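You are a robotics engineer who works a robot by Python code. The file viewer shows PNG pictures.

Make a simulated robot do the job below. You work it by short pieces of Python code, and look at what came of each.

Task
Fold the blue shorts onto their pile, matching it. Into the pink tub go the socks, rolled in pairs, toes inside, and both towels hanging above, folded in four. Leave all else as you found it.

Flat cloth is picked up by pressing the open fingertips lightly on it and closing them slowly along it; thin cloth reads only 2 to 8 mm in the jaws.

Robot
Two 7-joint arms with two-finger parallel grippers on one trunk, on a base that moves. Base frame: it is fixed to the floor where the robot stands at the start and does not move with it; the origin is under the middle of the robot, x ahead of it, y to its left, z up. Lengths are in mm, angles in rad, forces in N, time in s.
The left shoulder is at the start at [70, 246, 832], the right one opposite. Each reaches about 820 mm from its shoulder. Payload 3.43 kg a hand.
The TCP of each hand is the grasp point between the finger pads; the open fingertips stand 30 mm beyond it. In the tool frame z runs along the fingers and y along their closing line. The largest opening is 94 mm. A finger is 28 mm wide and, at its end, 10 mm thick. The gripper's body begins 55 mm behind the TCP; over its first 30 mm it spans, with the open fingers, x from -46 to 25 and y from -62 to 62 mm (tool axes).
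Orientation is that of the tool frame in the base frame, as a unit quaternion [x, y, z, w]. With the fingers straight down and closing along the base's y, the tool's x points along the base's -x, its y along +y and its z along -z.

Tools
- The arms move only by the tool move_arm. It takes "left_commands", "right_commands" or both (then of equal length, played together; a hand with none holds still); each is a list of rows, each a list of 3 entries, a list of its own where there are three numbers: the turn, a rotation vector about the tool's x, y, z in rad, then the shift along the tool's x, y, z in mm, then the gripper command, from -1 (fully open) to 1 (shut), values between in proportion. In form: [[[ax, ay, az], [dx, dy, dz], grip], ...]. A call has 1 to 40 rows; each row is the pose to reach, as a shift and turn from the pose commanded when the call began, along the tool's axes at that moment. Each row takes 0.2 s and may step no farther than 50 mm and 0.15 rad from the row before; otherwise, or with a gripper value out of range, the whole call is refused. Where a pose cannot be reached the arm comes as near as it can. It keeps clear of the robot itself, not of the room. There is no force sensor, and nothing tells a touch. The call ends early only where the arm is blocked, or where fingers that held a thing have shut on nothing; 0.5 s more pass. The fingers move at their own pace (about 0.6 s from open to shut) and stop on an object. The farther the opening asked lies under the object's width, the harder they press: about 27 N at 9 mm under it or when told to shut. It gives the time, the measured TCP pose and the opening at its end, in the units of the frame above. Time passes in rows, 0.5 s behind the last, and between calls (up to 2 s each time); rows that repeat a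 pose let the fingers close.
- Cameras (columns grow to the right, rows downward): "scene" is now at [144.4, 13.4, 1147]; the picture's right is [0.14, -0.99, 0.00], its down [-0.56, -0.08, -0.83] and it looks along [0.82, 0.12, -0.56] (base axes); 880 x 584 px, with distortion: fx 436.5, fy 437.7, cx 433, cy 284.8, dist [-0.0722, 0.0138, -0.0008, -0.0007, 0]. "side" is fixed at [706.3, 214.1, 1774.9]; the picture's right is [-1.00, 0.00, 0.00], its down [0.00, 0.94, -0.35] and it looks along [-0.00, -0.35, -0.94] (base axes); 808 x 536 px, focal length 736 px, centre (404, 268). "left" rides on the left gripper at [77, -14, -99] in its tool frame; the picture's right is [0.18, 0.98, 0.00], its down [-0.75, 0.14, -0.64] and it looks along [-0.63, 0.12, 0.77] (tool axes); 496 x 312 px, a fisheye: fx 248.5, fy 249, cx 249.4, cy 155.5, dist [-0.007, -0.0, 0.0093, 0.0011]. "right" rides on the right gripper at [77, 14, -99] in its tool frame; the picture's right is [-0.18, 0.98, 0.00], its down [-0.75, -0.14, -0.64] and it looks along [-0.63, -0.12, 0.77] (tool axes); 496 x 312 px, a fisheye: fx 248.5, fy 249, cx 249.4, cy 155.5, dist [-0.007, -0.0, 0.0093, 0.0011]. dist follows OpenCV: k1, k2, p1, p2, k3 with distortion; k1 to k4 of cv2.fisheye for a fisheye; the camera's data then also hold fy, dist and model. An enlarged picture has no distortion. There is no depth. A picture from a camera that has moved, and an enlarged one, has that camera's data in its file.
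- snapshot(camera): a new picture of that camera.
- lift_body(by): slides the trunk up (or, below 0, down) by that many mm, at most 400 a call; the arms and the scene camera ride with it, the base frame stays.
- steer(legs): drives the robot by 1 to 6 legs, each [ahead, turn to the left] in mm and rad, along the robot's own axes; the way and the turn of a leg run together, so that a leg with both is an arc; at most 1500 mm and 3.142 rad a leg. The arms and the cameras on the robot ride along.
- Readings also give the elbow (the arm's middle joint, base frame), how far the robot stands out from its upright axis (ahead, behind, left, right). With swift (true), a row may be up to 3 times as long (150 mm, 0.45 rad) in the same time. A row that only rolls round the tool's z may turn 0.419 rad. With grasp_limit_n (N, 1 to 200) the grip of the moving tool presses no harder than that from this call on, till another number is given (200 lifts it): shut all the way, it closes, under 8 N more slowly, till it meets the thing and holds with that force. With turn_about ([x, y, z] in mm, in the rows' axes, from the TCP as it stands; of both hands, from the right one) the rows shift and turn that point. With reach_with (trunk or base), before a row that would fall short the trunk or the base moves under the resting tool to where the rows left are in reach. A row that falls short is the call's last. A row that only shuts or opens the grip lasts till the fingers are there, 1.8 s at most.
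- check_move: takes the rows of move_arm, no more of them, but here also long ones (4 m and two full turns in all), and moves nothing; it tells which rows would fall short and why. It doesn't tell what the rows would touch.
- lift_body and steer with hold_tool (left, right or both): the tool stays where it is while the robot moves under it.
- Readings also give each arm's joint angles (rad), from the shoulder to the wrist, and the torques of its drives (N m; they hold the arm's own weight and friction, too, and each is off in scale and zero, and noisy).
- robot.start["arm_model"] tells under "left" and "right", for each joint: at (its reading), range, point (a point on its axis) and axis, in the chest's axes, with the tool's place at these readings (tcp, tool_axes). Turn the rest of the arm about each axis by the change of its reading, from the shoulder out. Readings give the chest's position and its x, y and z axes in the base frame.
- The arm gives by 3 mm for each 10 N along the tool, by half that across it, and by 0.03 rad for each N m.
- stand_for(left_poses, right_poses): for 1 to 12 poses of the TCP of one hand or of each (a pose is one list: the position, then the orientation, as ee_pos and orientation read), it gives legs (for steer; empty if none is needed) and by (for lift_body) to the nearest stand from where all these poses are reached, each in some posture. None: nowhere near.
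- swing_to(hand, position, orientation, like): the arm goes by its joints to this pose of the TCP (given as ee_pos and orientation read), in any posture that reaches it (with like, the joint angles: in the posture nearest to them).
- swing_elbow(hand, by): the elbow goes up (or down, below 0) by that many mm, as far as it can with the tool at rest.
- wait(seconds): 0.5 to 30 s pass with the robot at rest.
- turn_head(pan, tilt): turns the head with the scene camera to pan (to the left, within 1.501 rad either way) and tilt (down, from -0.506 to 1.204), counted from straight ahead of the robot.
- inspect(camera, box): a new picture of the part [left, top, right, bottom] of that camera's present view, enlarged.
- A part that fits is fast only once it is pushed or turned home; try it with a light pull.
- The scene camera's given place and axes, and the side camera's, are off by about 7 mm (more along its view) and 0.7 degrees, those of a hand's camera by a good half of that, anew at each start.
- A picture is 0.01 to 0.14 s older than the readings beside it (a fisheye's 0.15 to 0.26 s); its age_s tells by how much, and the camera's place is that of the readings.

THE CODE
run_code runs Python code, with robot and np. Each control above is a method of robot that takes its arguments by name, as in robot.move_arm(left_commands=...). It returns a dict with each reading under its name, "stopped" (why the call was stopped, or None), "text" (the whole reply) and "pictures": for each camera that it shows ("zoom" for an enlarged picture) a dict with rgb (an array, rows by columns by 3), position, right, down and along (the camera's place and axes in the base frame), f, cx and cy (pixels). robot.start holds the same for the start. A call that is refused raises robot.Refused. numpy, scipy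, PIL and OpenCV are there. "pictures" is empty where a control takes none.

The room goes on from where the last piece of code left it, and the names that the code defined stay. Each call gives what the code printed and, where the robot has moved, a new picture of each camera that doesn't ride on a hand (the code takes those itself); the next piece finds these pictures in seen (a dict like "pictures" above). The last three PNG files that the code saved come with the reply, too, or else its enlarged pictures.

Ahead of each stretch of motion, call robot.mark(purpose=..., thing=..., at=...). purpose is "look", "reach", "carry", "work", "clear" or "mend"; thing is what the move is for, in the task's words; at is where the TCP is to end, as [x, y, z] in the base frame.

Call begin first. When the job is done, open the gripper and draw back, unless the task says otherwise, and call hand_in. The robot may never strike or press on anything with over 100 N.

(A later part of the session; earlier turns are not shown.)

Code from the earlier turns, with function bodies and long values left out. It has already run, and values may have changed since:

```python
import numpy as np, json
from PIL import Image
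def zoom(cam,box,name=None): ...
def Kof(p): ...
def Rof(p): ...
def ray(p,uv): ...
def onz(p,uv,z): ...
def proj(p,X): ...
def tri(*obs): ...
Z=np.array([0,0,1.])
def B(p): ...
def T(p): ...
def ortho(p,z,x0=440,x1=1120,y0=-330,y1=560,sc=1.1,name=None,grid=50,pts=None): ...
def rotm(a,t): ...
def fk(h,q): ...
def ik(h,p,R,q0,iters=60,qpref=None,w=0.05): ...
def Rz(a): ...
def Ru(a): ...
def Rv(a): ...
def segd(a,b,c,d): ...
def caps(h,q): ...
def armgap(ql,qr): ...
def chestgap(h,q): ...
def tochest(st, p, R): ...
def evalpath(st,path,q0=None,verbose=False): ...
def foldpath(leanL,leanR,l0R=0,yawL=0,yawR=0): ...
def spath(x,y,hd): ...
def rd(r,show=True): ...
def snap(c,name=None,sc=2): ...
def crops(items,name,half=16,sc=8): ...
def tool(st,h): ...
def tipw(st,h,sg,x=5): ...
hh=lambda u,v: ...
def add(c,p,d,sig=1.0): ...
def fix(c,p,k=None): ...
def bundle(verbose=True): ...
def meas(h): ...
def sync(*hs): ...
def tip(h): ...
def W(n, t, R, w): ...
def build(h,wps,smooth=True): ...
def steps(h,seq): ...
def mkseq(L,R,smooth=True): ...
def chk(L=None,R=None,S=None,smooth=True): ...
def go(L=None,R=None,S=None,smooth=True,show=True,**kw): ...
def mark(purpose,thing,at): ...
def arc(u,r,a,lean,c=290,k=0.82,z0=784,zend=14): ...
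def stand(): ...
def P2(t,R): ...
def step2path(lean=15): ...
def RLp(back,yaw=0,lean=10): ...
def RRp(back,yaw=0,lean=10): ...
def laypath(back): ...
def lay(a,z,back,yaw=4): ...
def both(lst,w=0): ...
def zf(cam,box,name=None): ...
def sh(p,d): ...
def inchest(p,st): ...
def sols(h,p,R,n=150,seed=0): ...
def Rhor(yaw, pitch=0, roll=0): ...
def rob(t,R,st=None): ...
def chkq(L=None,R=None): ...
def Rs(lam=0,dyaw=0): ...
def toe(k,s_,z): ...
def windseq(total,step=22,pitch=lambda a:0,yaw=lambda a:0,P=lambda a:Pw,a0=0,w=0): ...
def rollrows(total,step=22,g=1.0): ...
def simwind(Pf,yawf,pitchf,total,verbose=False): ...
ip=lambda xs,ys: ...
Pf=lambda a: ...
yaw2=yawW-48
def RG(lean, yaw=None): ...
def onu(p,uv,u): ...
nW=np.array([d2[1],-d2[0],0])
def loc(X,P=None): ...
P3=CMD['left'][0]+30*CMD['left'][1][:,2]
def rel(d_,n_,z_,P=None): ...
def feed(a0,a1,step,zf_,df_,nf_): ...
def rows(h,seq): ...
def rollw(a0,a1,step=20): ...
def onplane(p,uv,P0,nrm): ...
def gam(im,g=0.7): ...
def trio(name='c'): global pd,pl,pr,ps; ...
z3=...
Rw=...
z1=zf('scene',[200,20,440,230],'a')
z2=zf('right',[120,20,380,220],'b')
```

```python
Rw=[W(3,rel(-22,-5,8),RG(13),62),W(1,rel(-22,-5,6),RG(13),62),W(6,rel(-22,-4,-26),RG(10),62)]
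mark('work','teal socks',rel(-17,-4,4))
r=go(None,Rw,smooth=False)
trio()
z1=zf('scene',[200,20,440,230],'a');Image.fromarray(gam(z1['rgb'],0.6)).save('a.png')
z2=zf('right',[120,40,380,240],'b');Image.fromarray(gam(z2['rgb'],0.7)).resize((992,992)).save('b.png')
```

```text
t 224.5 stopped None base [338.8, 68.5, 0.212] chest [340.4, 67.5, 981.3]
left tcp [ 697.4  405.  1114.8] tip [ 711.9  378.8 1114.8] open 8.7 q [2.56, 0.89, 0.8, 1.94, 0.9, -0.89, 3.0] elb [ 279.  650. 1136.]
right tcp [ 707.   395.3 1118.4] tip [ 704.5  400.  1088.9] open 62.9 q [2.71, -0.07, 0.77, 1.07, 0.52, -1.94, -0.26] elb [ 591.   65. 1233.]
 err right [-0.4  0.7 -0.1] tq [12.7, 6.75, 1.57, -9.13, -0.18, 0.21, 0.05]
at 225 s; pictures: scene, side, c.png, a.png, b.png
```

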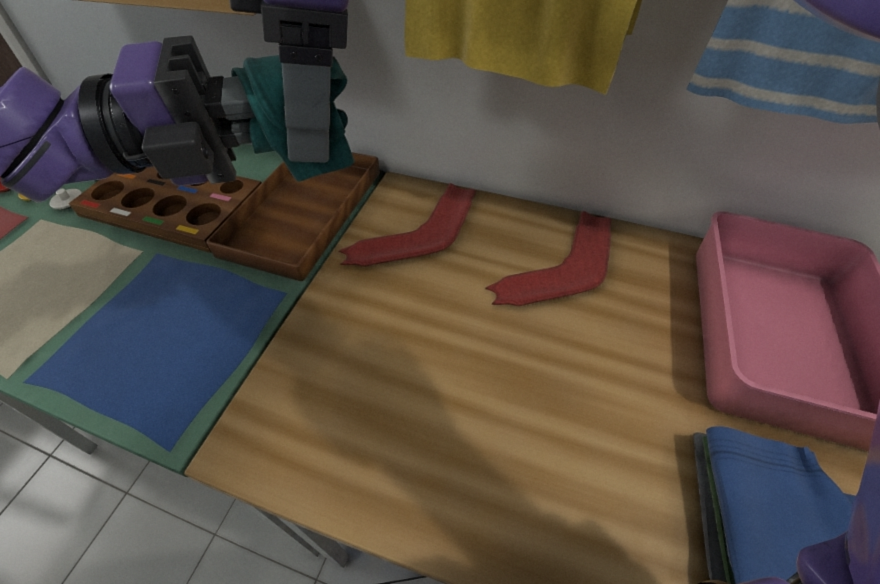

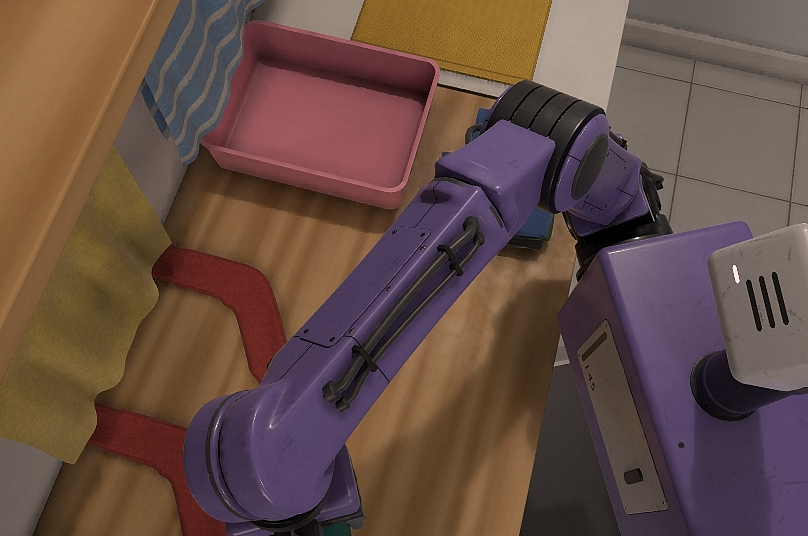

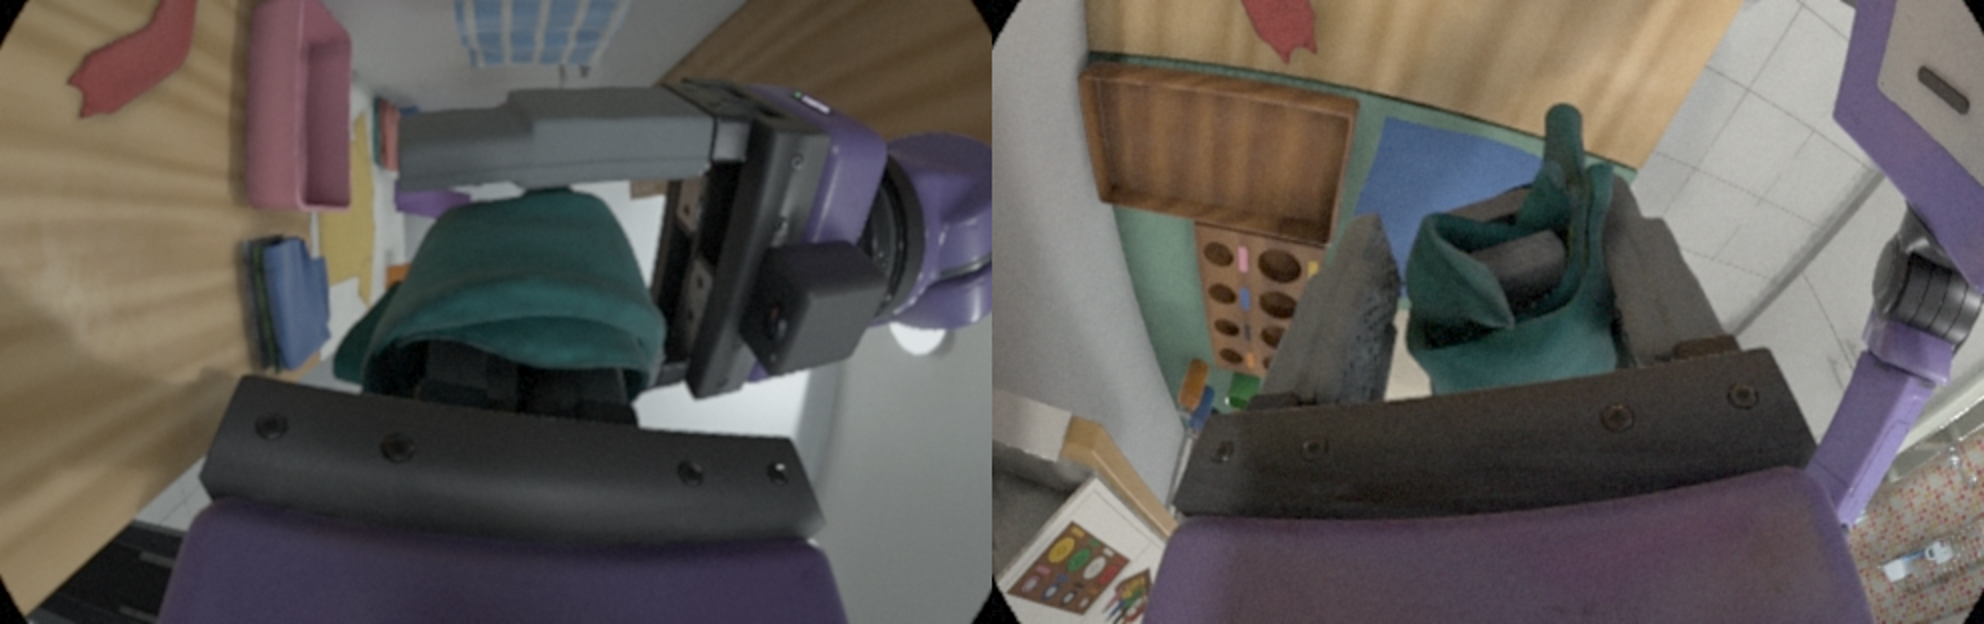

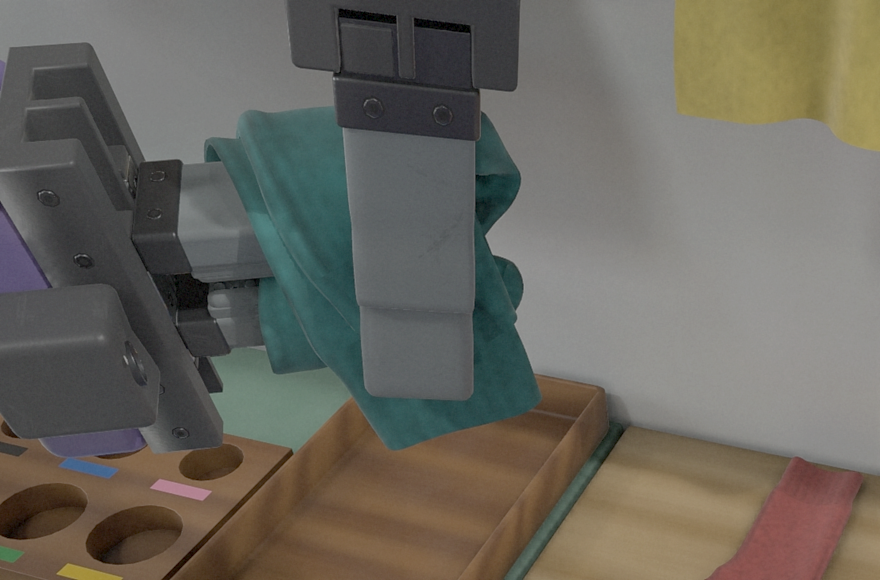

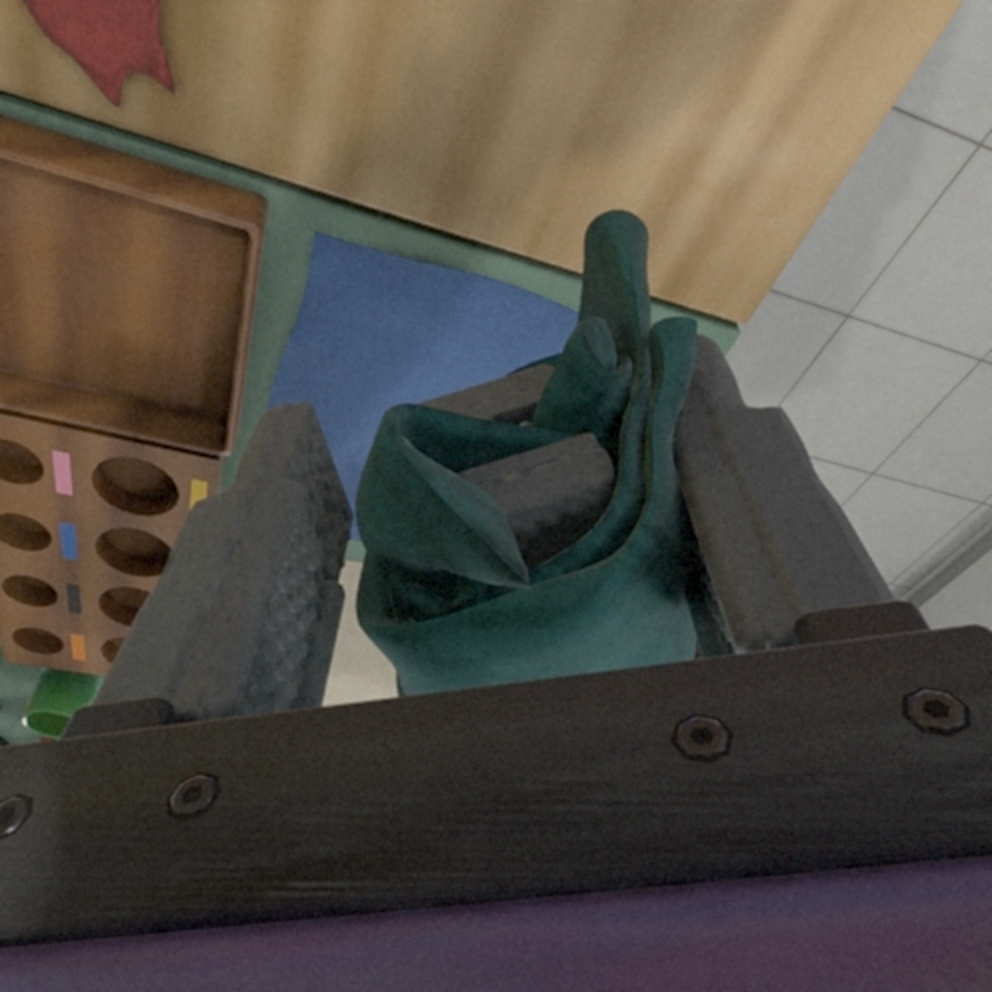

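```python
RL438=Rhor(yaw2,0,-438)
Rw=[W(3,rel(-22,1,-26),RG(10),52),W(2,rel(-22,1,-26),RG(10),52),W(5,rel(0,1,-26),RG(10),48)]
Lw=[W(3,P3,RL438,0),W(1,P3,RL438,15),W(6,P3,RL438,15)]
r=chk(Lw,Rw,smooth=False)
if 'every row' in r['text']:
    mark('carry','teal socks',rel(5,1,4))
    r=go(Lw,Rw,smooth=False,grasp_limit_n=8)
    trio()
    z1=zf('scene',[200,20,440,230],'a');Image.fromarray(gam(z1['rgb'],0.6)).save('a.png')
    z2=zf('right',[120,40,380,240],'b');Image.fromarray(gam(z2['rgb'],0.7)).resize((992,992)).save('b.png')
```

```text
{'left': (10, (np.float64(0.0), 0.0)), 'right': (10, (np.float64(4.4), 0.0))}
every row is in reach
t 227.5 stopped None base [338.8, 68.5, 0.212] chest [340.4, 67.4, 981.3]
left tcp [ 697.4  404.8 1114.8] tip [ 711.8  378.6 1114.7] open 15.0 q [2.57, 0.89, 0.8, 1.94, 0.9, -0.88, 3.01] elb [ 279.  650. 1137.]
right tcp [ 713.8  373.2 1118. ] tip [ 711.4  377.8 1088.5] open 48.9 q [2.75, -0.01, 0.76, 1.16, 0.49, -1.91, -0.29] elb [ 591.   45. 1240.]
 err left [-0.2  0.5 -0.2] tq [9.85, -4.43, 8.54, -4.48, 0.71, 0.03, -0.06]
 err right [ 0.2  0.2 -0.5] tq [12.09, 5.98, 1.68, -9.42, -0.18, 0.13, 0.06]
at 228 s; pictures: scene, side, c.png, a.png, b.png
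```

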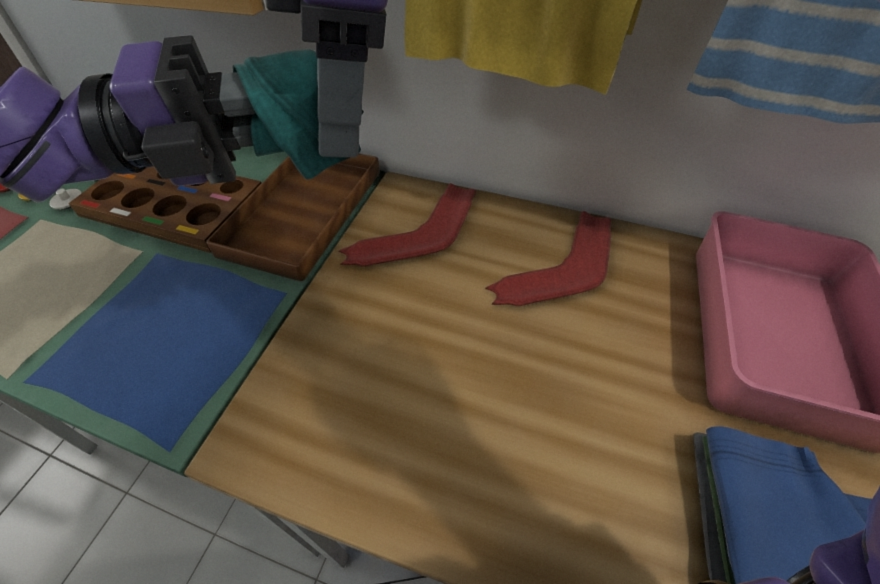

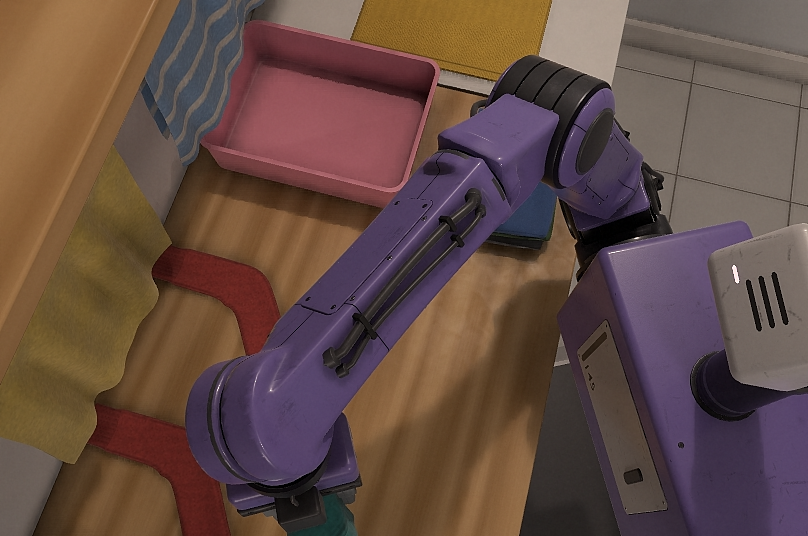

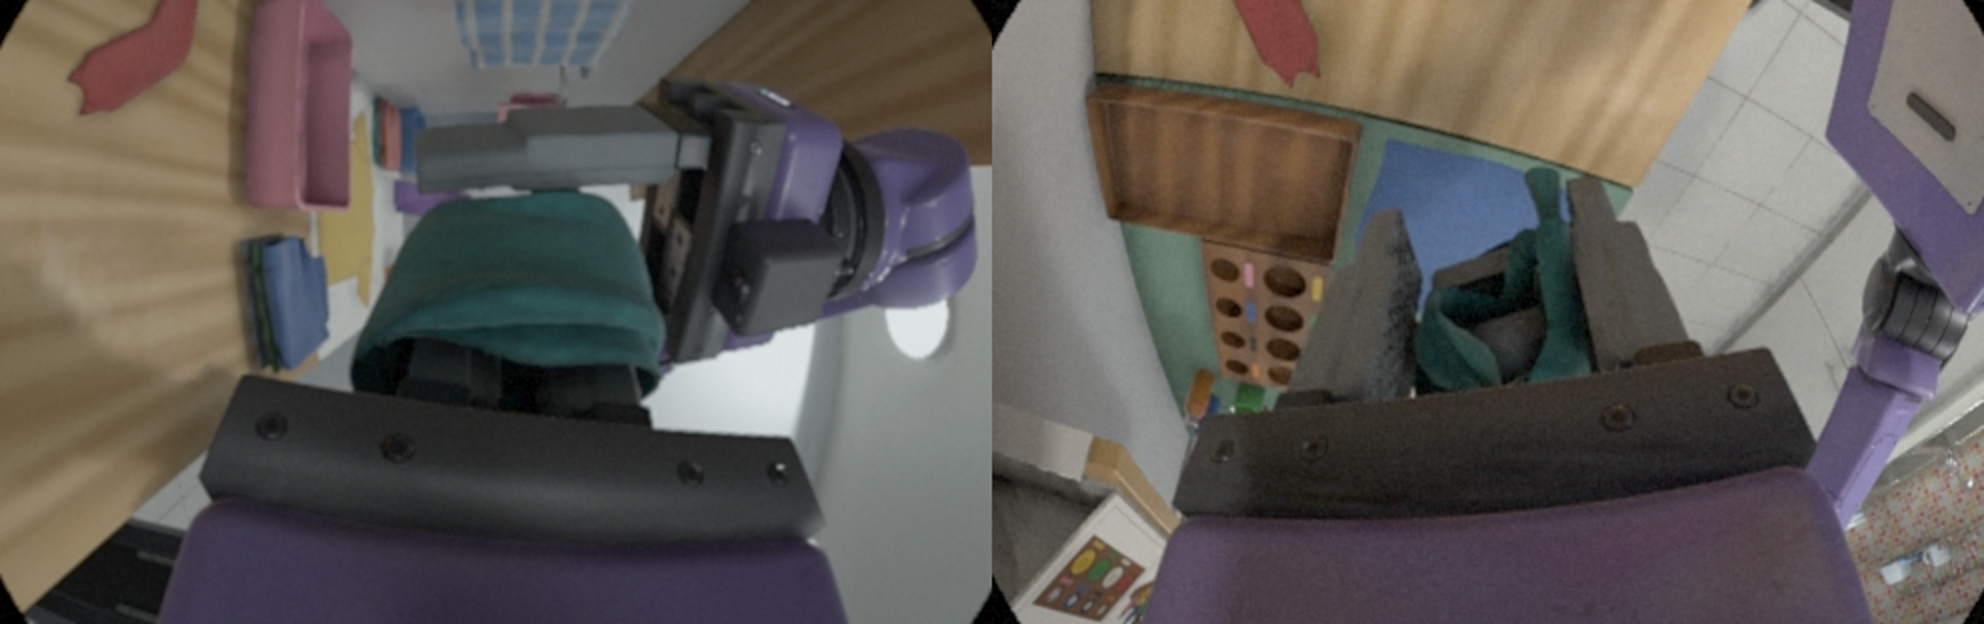

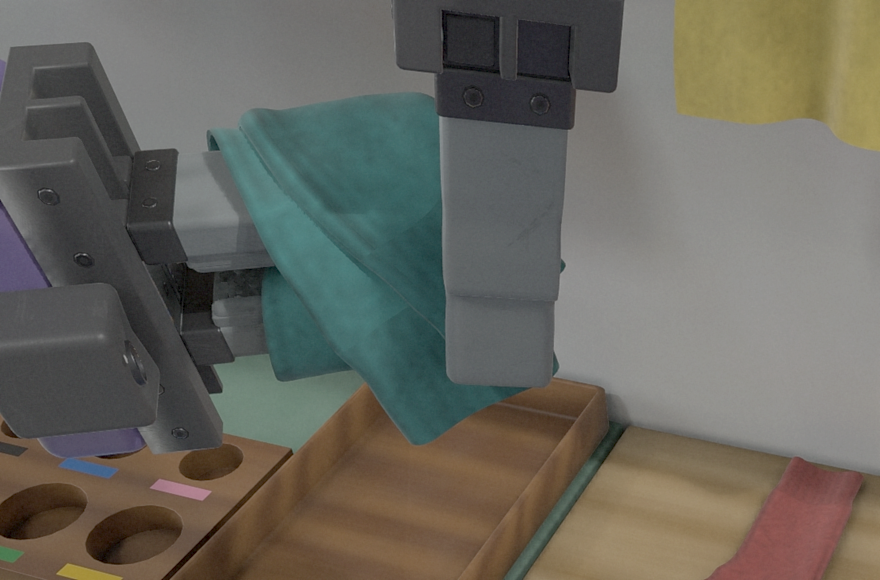

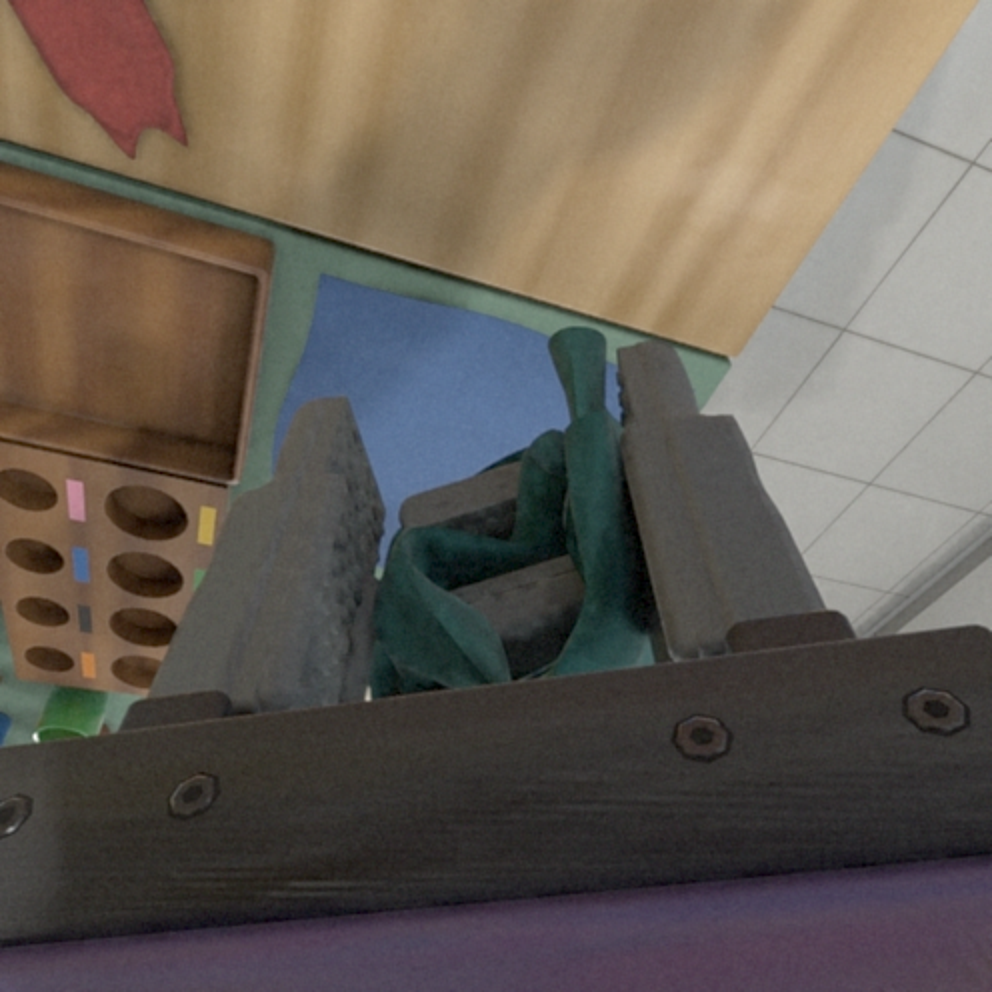

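```python
Rw=[W(1,rel(0,1,-26),RG(10),58),W(3,rel(-28,1,-26),RG(10),58),W(4,rel(-28,2,-26),RG(10),30),W(2,rel(-28,2,-26),RG(10),20)]
mark('mend','teal socks',rel(-23,2,4))
r=go(None,Rw,smooth=False,grasp_limit_n=8)
Rw=[W(4,rel(-12,2,-26),RG(10),20)]
mark('carry','teal socks',rel(-7,2,4))
r=go(None,Rw,smooth=False)
trio()
z1=zf('scene',[200,20,440,230],'a');Image.fromarray(gam(z1['rgb'],0.6)).save('a.png')
z2=zf('right',[120,40,380,240],'b');Image.fromarray(gam(z2['rgb'],0.7)).resize((992,992)).save('b.png')
```

```text
t 231.2 stopped None base [338.8, 68.5, 0.212] chest [340.3, 67.5, 981.3]
left tcp [ 696.8  404.7 1114.5] tip [ 711.3  378.4 1114.6] open 15.1 q [2.57, 0.89, 0.8, 1.94, 0.91, -0.88, 3.0] elb [ 279.  650. 1136.]
right tcp [ 699.7  397.6 1118.3] tip [ 697.5  402.3 1088.8] open 48.4 q [2.72, -0.08, 0.78, 1.08, 0.51, -1.92, -0.25] elb [ 586.   65. 1235.]
 err right [ 0.4  0.6 -0.2] tq [12.51, 6.25, 2.56, -9.27, 0.41, -0.13, 0.13]
t 232.7 stopped None base [338.8, 68.5, 0.212] chest [340.3, 67.5, 981.2]
left tcp [ 697.2  402.8 1114.5] tip [ 711.6  376.5 1114.6] open 15.0 q [2.56, 0.89, 0.8, 1.94, 0.91, -0.88, 3.0] elb [ 281.  649. 1137.]
right tcp [ 706.1  385.3 1118.6] tip [ 703.7  390.  1089.1] open 47.1 q [2.74, -0.04, 0.77, 1.12, 0.5, -1.92, -0.27] elb [ 589.   54. 1238.]
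 err right [-0.9  2.3  0.1] tq [13.08, 7.94, 0.56, -8.42, -0.47, -0.99, 0.07]
at 233 s; pictures: scene, side, c.png, a.png, b.png
```

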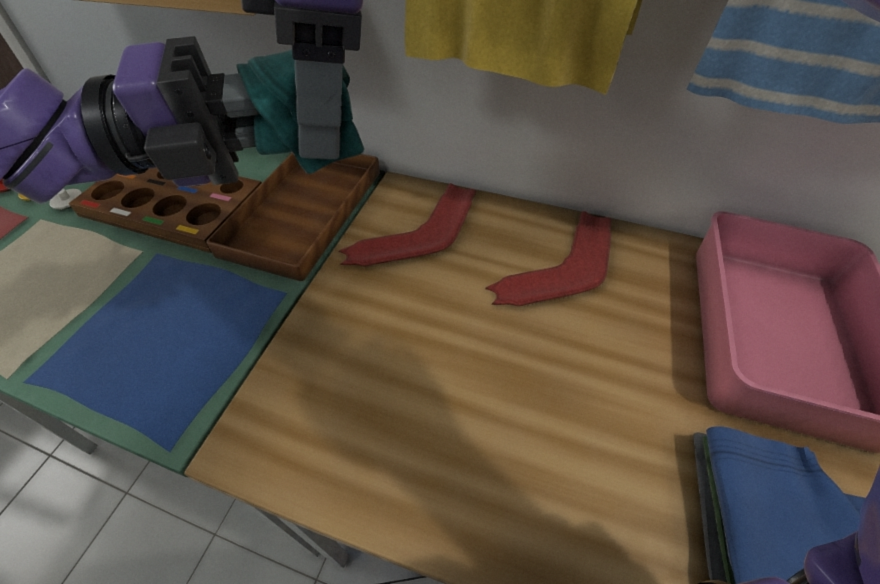

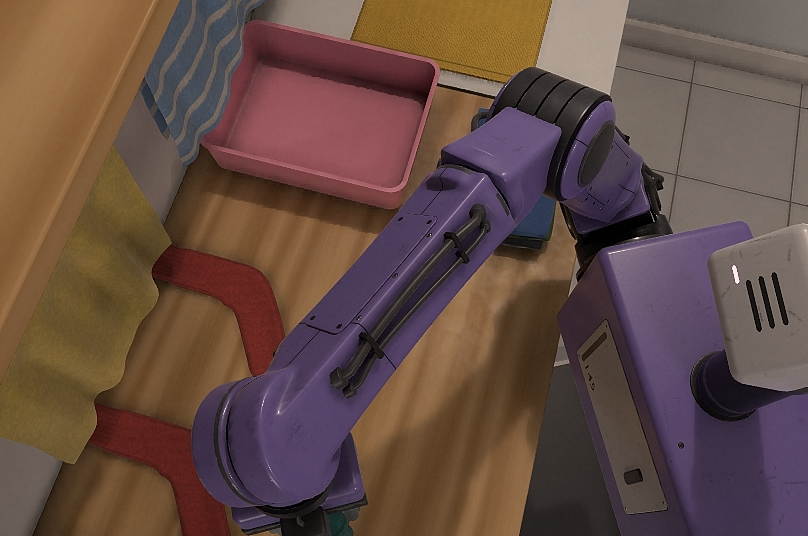

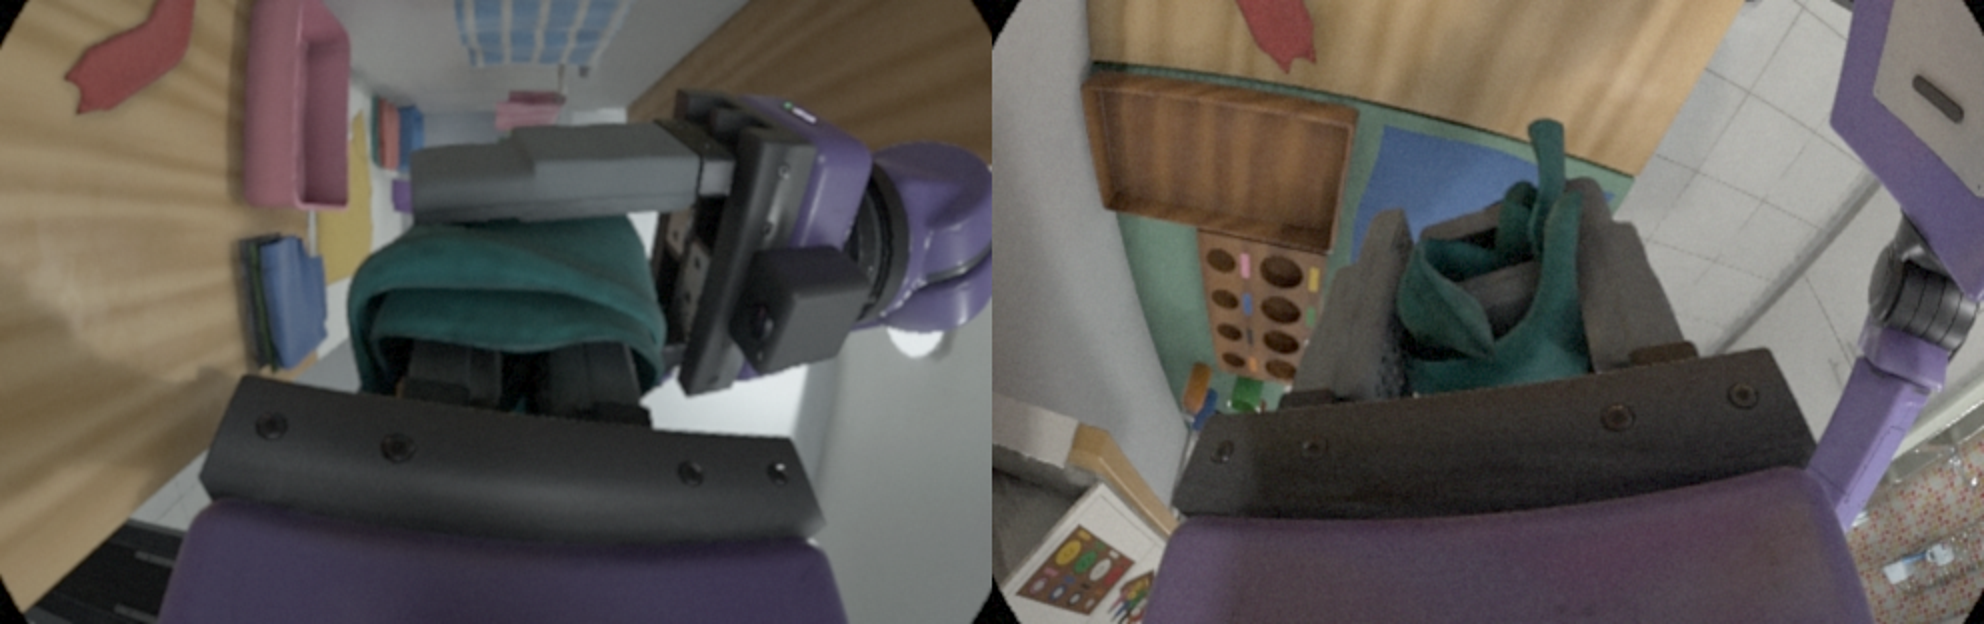

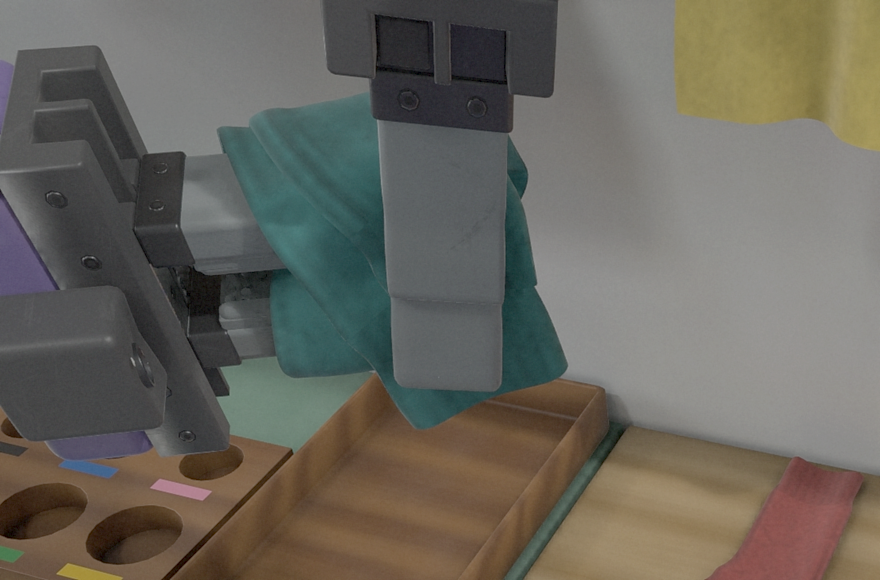

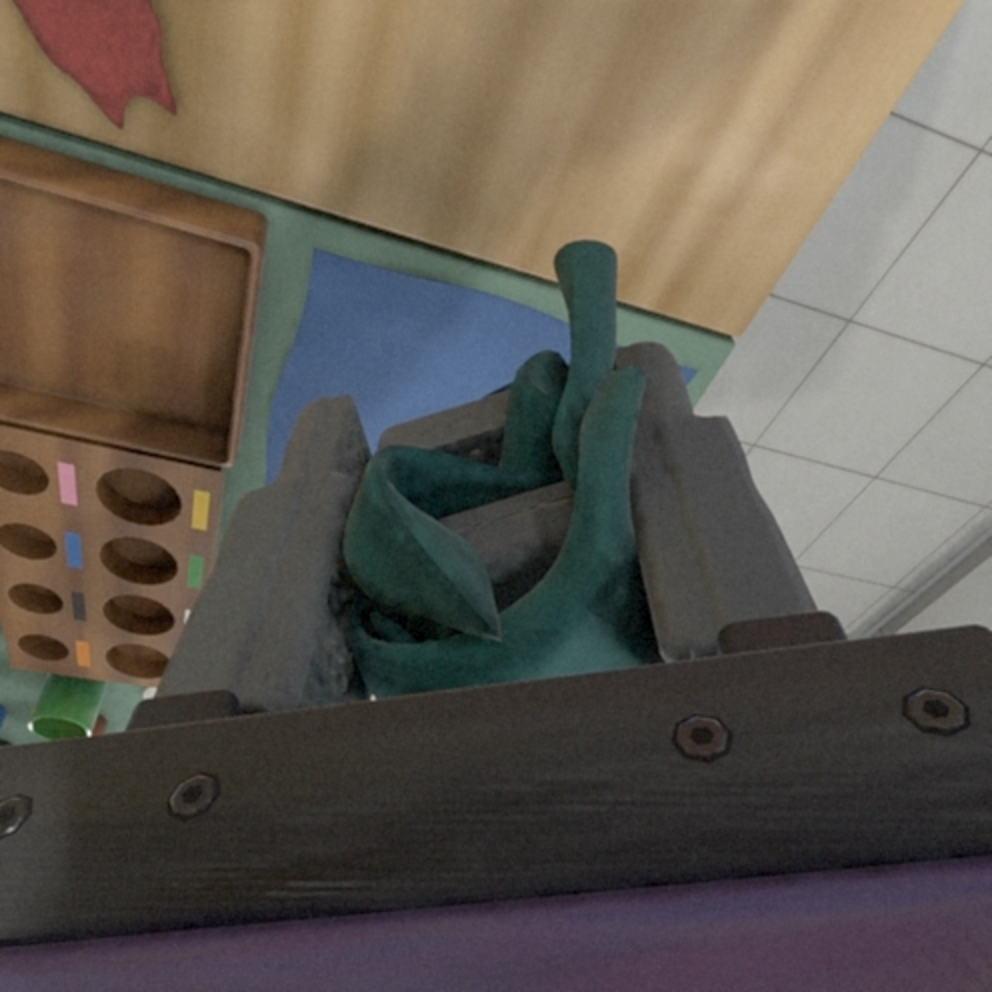

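```python
Rw=[W(2,rel(-14,1,-26),RG(10),56),W(3,rel(-2,2,-30),RG(9),56),W(3,rel(-2,2,-30),RG(9),30),W(1,rel(-2,2,-30),RG(9),0),W(5,rel(13,3,-30),RG(9),0),W(3,rel(14,3,-30),RG(9),0)]
Lw=[W(2,P3,RL438,15)]
mark('mend','teal socks',rel(19,3,0))
r=go(None,Rw,smooth=False,grasp_limit_n=8)
trio()
z1=zf('scene',[200,20,440,230],'a');Image.fromarray(gam(z1['rgb'],0.6)).save('a.png')
z2=zf('right',[120,40,380,240],'b');Image.fromarray(gam(z2['rgb'],0.7)).resize((992,992)).save('b.png')
```

```text
t 238.2 stopped None base [338.8, 68.5, 0.212] chest [340.4, 67.5, 982.1]
left tcp [ 697.3  405.6 1114.5] tip [ 711.9  379.4 1114.5] open 15.3 q [2.56, 0.89, 0.8, 1.94, 0.9, -0.88, 3.0] elb [ 279.  650. 1137.]
right tcp [ 718.   360.2 1114.4] tip [ 715.8  364.4 1084.8] open 25.7 q [2.78, 0.01, 0.73, 1.21, 0.48, -1.89, -0.32] elb [ 588.   35. 1245.]
 err right [-0.4  0.1 -0.2] tq [11.42, 4.92, 1.8, -9.65, -0.11, 0.18, 0.12]
at 239 s; pictures: scene, side, c.png, a.png, b.png
```

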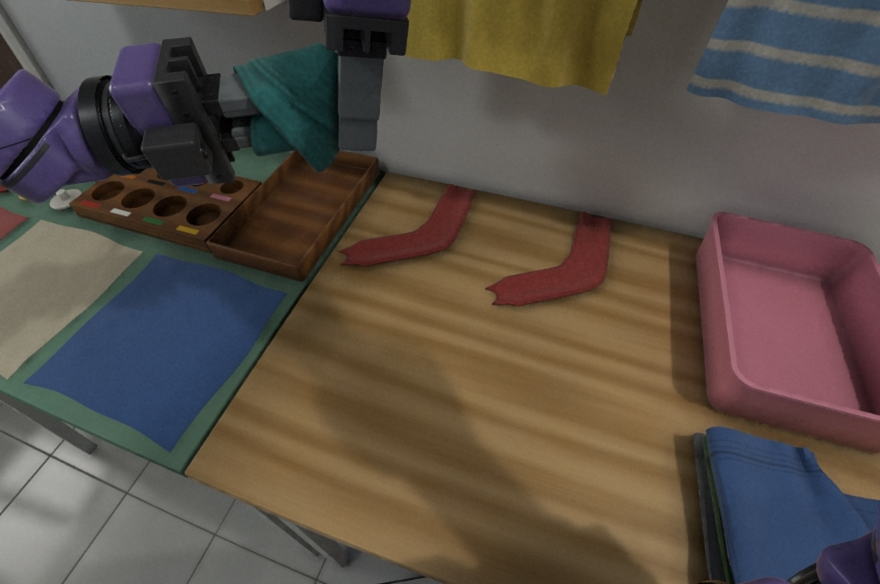

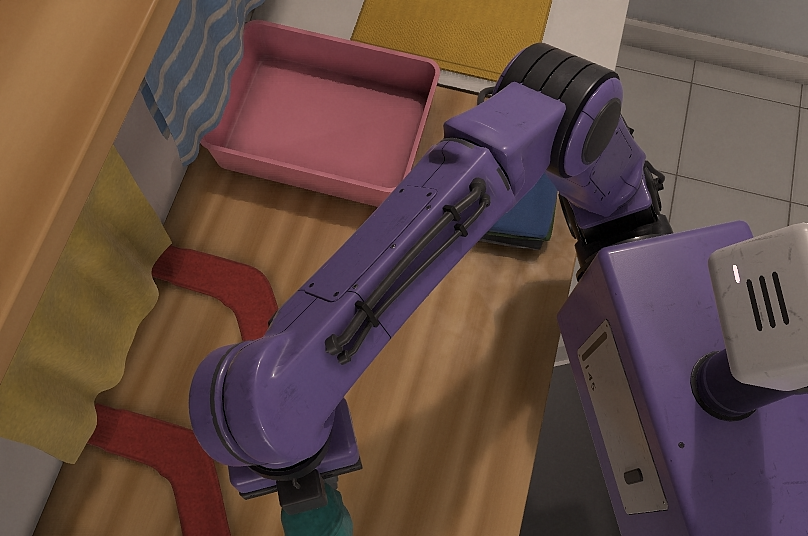

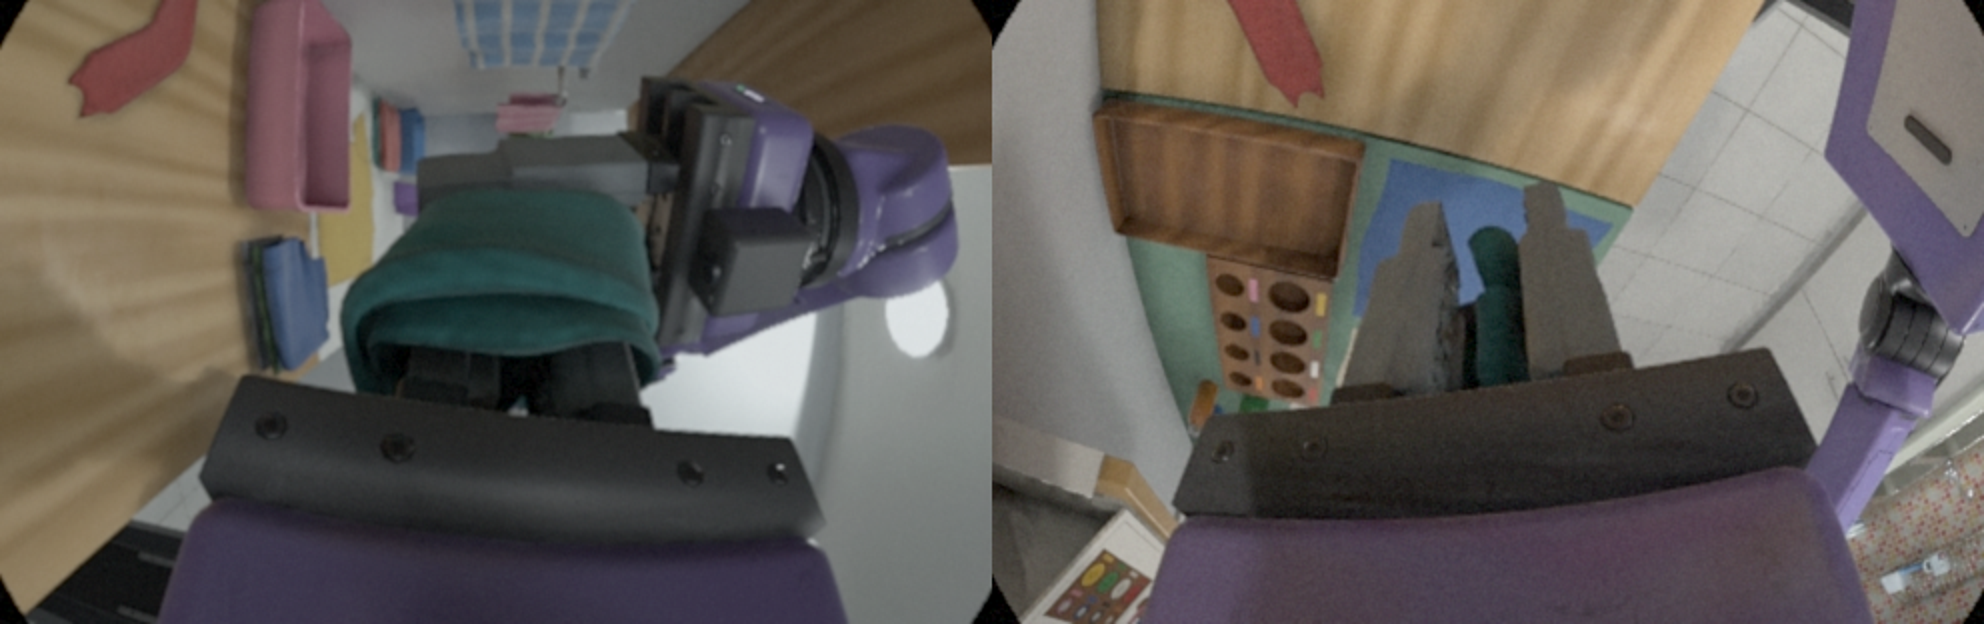

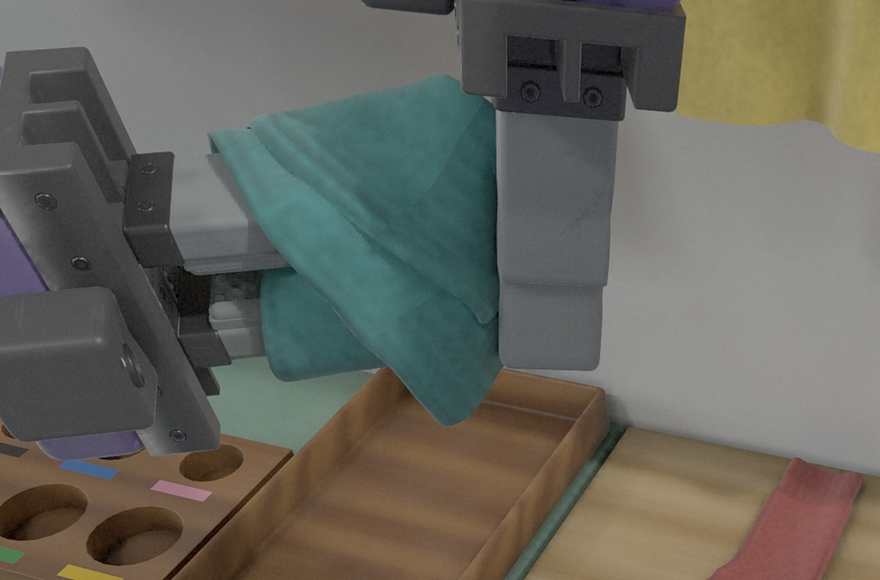

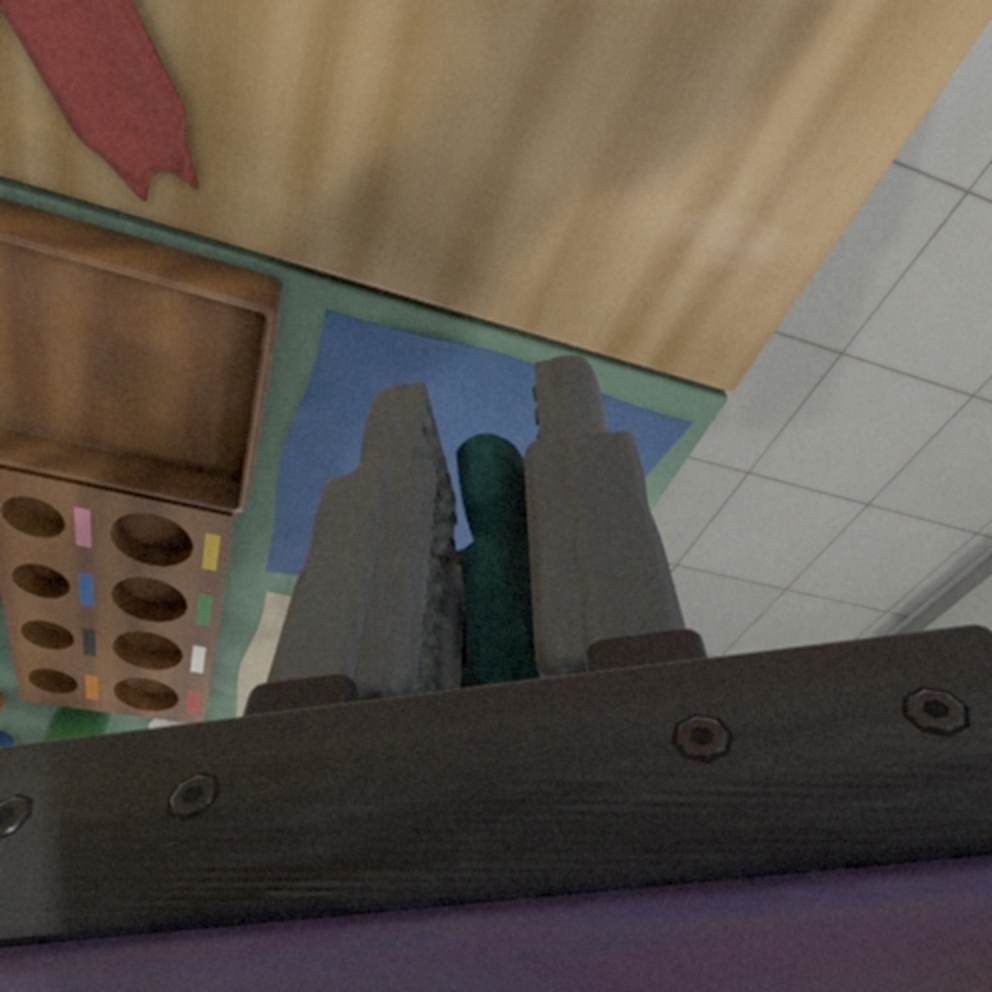

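```python
r=robot.snapshot(camera='right');rd(r);print(r['right_joint torques'],r['left_joint torques'])
z2=zf('right',[190,80,310,200],'b');Image.fromarray(gam(z2['rgb'],0.5)).resize((992,992)).save('b.png')
z3=zf('side',[230,436,400,536],'c');Image.fromarray(gam(z3['rgb'],0.7)).save('c.png')
```

```text
Traceback (most recent call last):
  File "code100", line 1, in <module>
    r=robot.snapshot(camera='right');rd(r);print(r['right_joint torques'],r['left_joint torques'])
                                     ~~^^^
  File "code10", line 22, in rd
    print('t',r['time'],'stopped',r['stopped'],'base',r.get('robot x, y, heading'),'chest',r.get('chest position'))
              ~^^^^^^^^
KeyError: 'time'
at 239 s; pictures: none, as the robot has not moved
```

```python
r=robot.wait(seconds=0.5);rd(r);print(r['right_joint torques'],r['left_joint torques'])
z2=zf('right',[190,80,310,200],'b');Image.fromarray(gam(z2['rgb'],0.5)).resize((992,992)).save('b.png')
z3=zf('side',[230,436,400,536],'c');Image.fromarray(gam(z3['rgb'],0.7)).save('c.png')
```

```text
t 239.5 stopped None base [338.8, 68.5, 0.212] chest [340.3, 67.5, 982.1]
left tcp [ 697.5  407.1 1114.5] tip [ 712.1  381.  1114.5] open 15.2 q [2.56, 0.89, 0.79, 1.94, 0.9, -0.88, 3.0] elb [ 278.  650. 1137.]
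right tcp [ 717.9  359.7 1114.3] tip [ 715.7  363.7 1084.6] open 9.1 q [2.78, 0.01, 0.73, 1.21, 0.49, -1.9, -0.32] elb [ 587.   36. 1245.]
[10.8, 4.43, 2.34, -10.46, 0.22, 0.84, 0.1] [11.15, -5.71, 9.77, -2.42, 0.62, -0.58, 0.05]
at 240 s; pictures: scene, side, b.png, c.png
```

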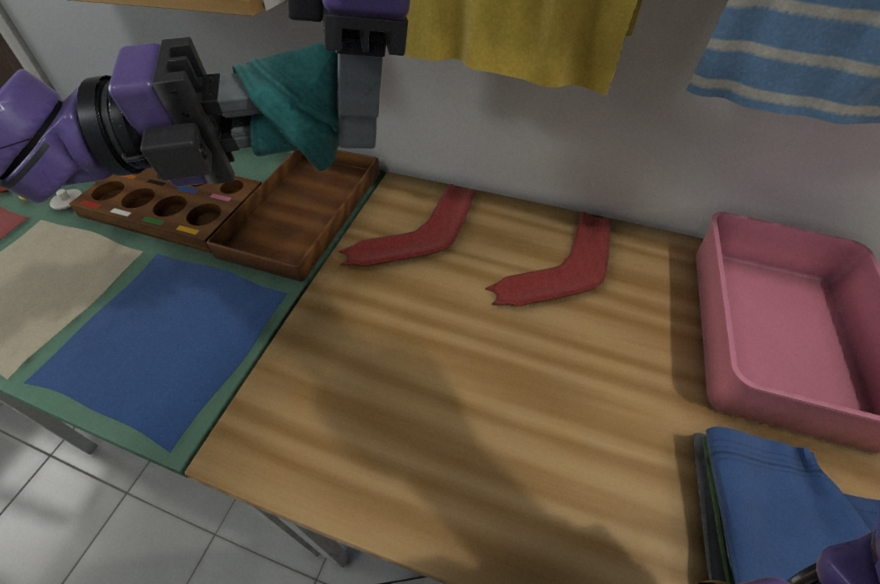

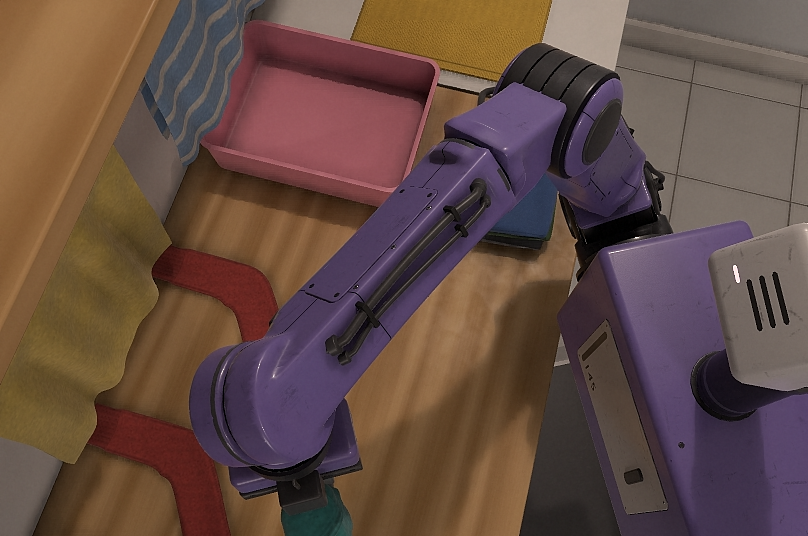

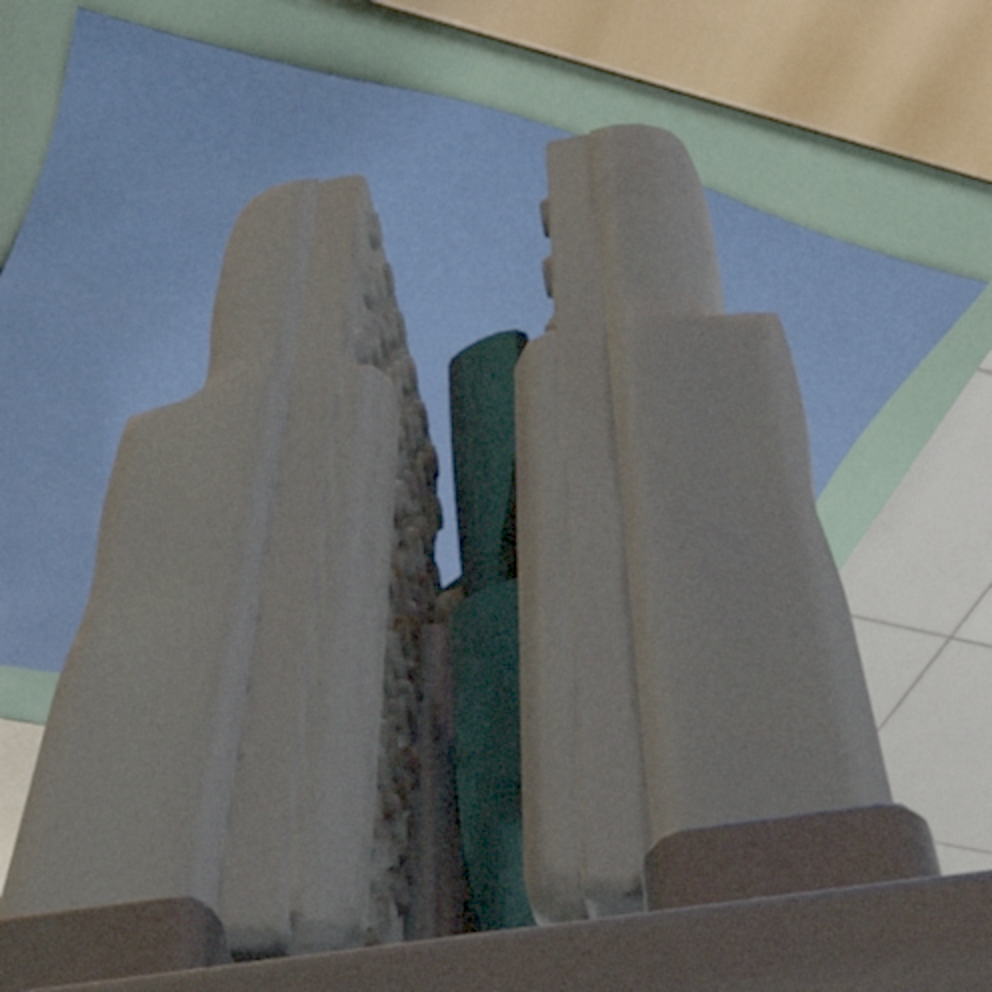

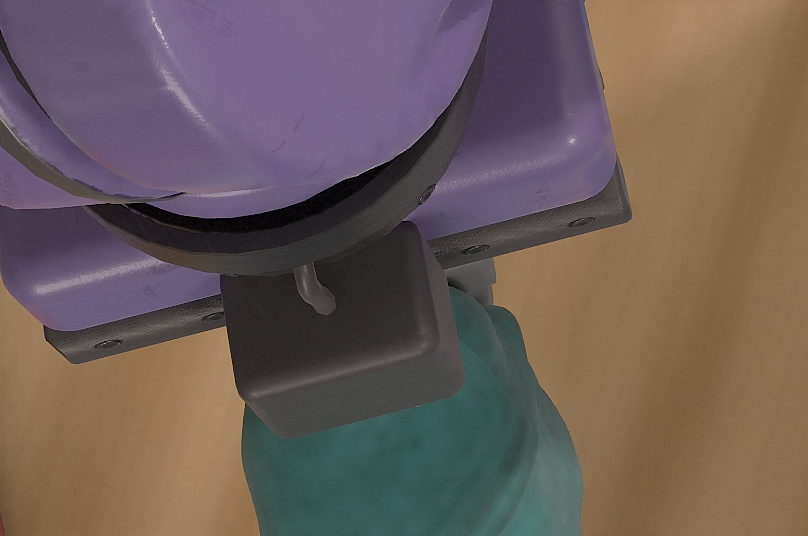

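```python
Rw=[W(6,rel(36,6,-30),RG(9),0)]
mark('carry','teal socks',rel(41,6,0))
r=go(None,Rw,smooth=False,grasp_limit_n=200)
trio()
z1=zf('scene',[200,20,440,230],'a');Image.fromarray(gam(z1['rgb'],0.6)).save('a.png')
z3=zf('side',[230,436,400,536],'b');Image.fromarray(gam(z3['rgb'],0.7)).save('b.png')
```

```text
t 241.2 stopped None base [338.8, 68.5, 0.212] chest [340.3, 67.3, 982.1]
left tcp [ 697.   404.8 1114.6] tip [ 711.5  378.6 1114.6] open 15.3 q [2.56, 0.89, 0.8, 1.94, 0.9, -0.88, 3.0] elb [ 279.  650. 1137.]
right tcp [ 726.   340.2 1114.2] tip [ 723.8  344.2 1084.5] open 6.6 q [2.8, 0.06, 0.71, 1.27, 0.47, -1.89, -0.34] elb [ 590.   19. 1248.]
 err right [-0.4  0.8 -0.4] tq [12.27, 5.15, 1.84, -9.07, -0.06, -0.04, 0.0]
at 243 s; pictures: scene, side, c.png, a.png, b.png
```

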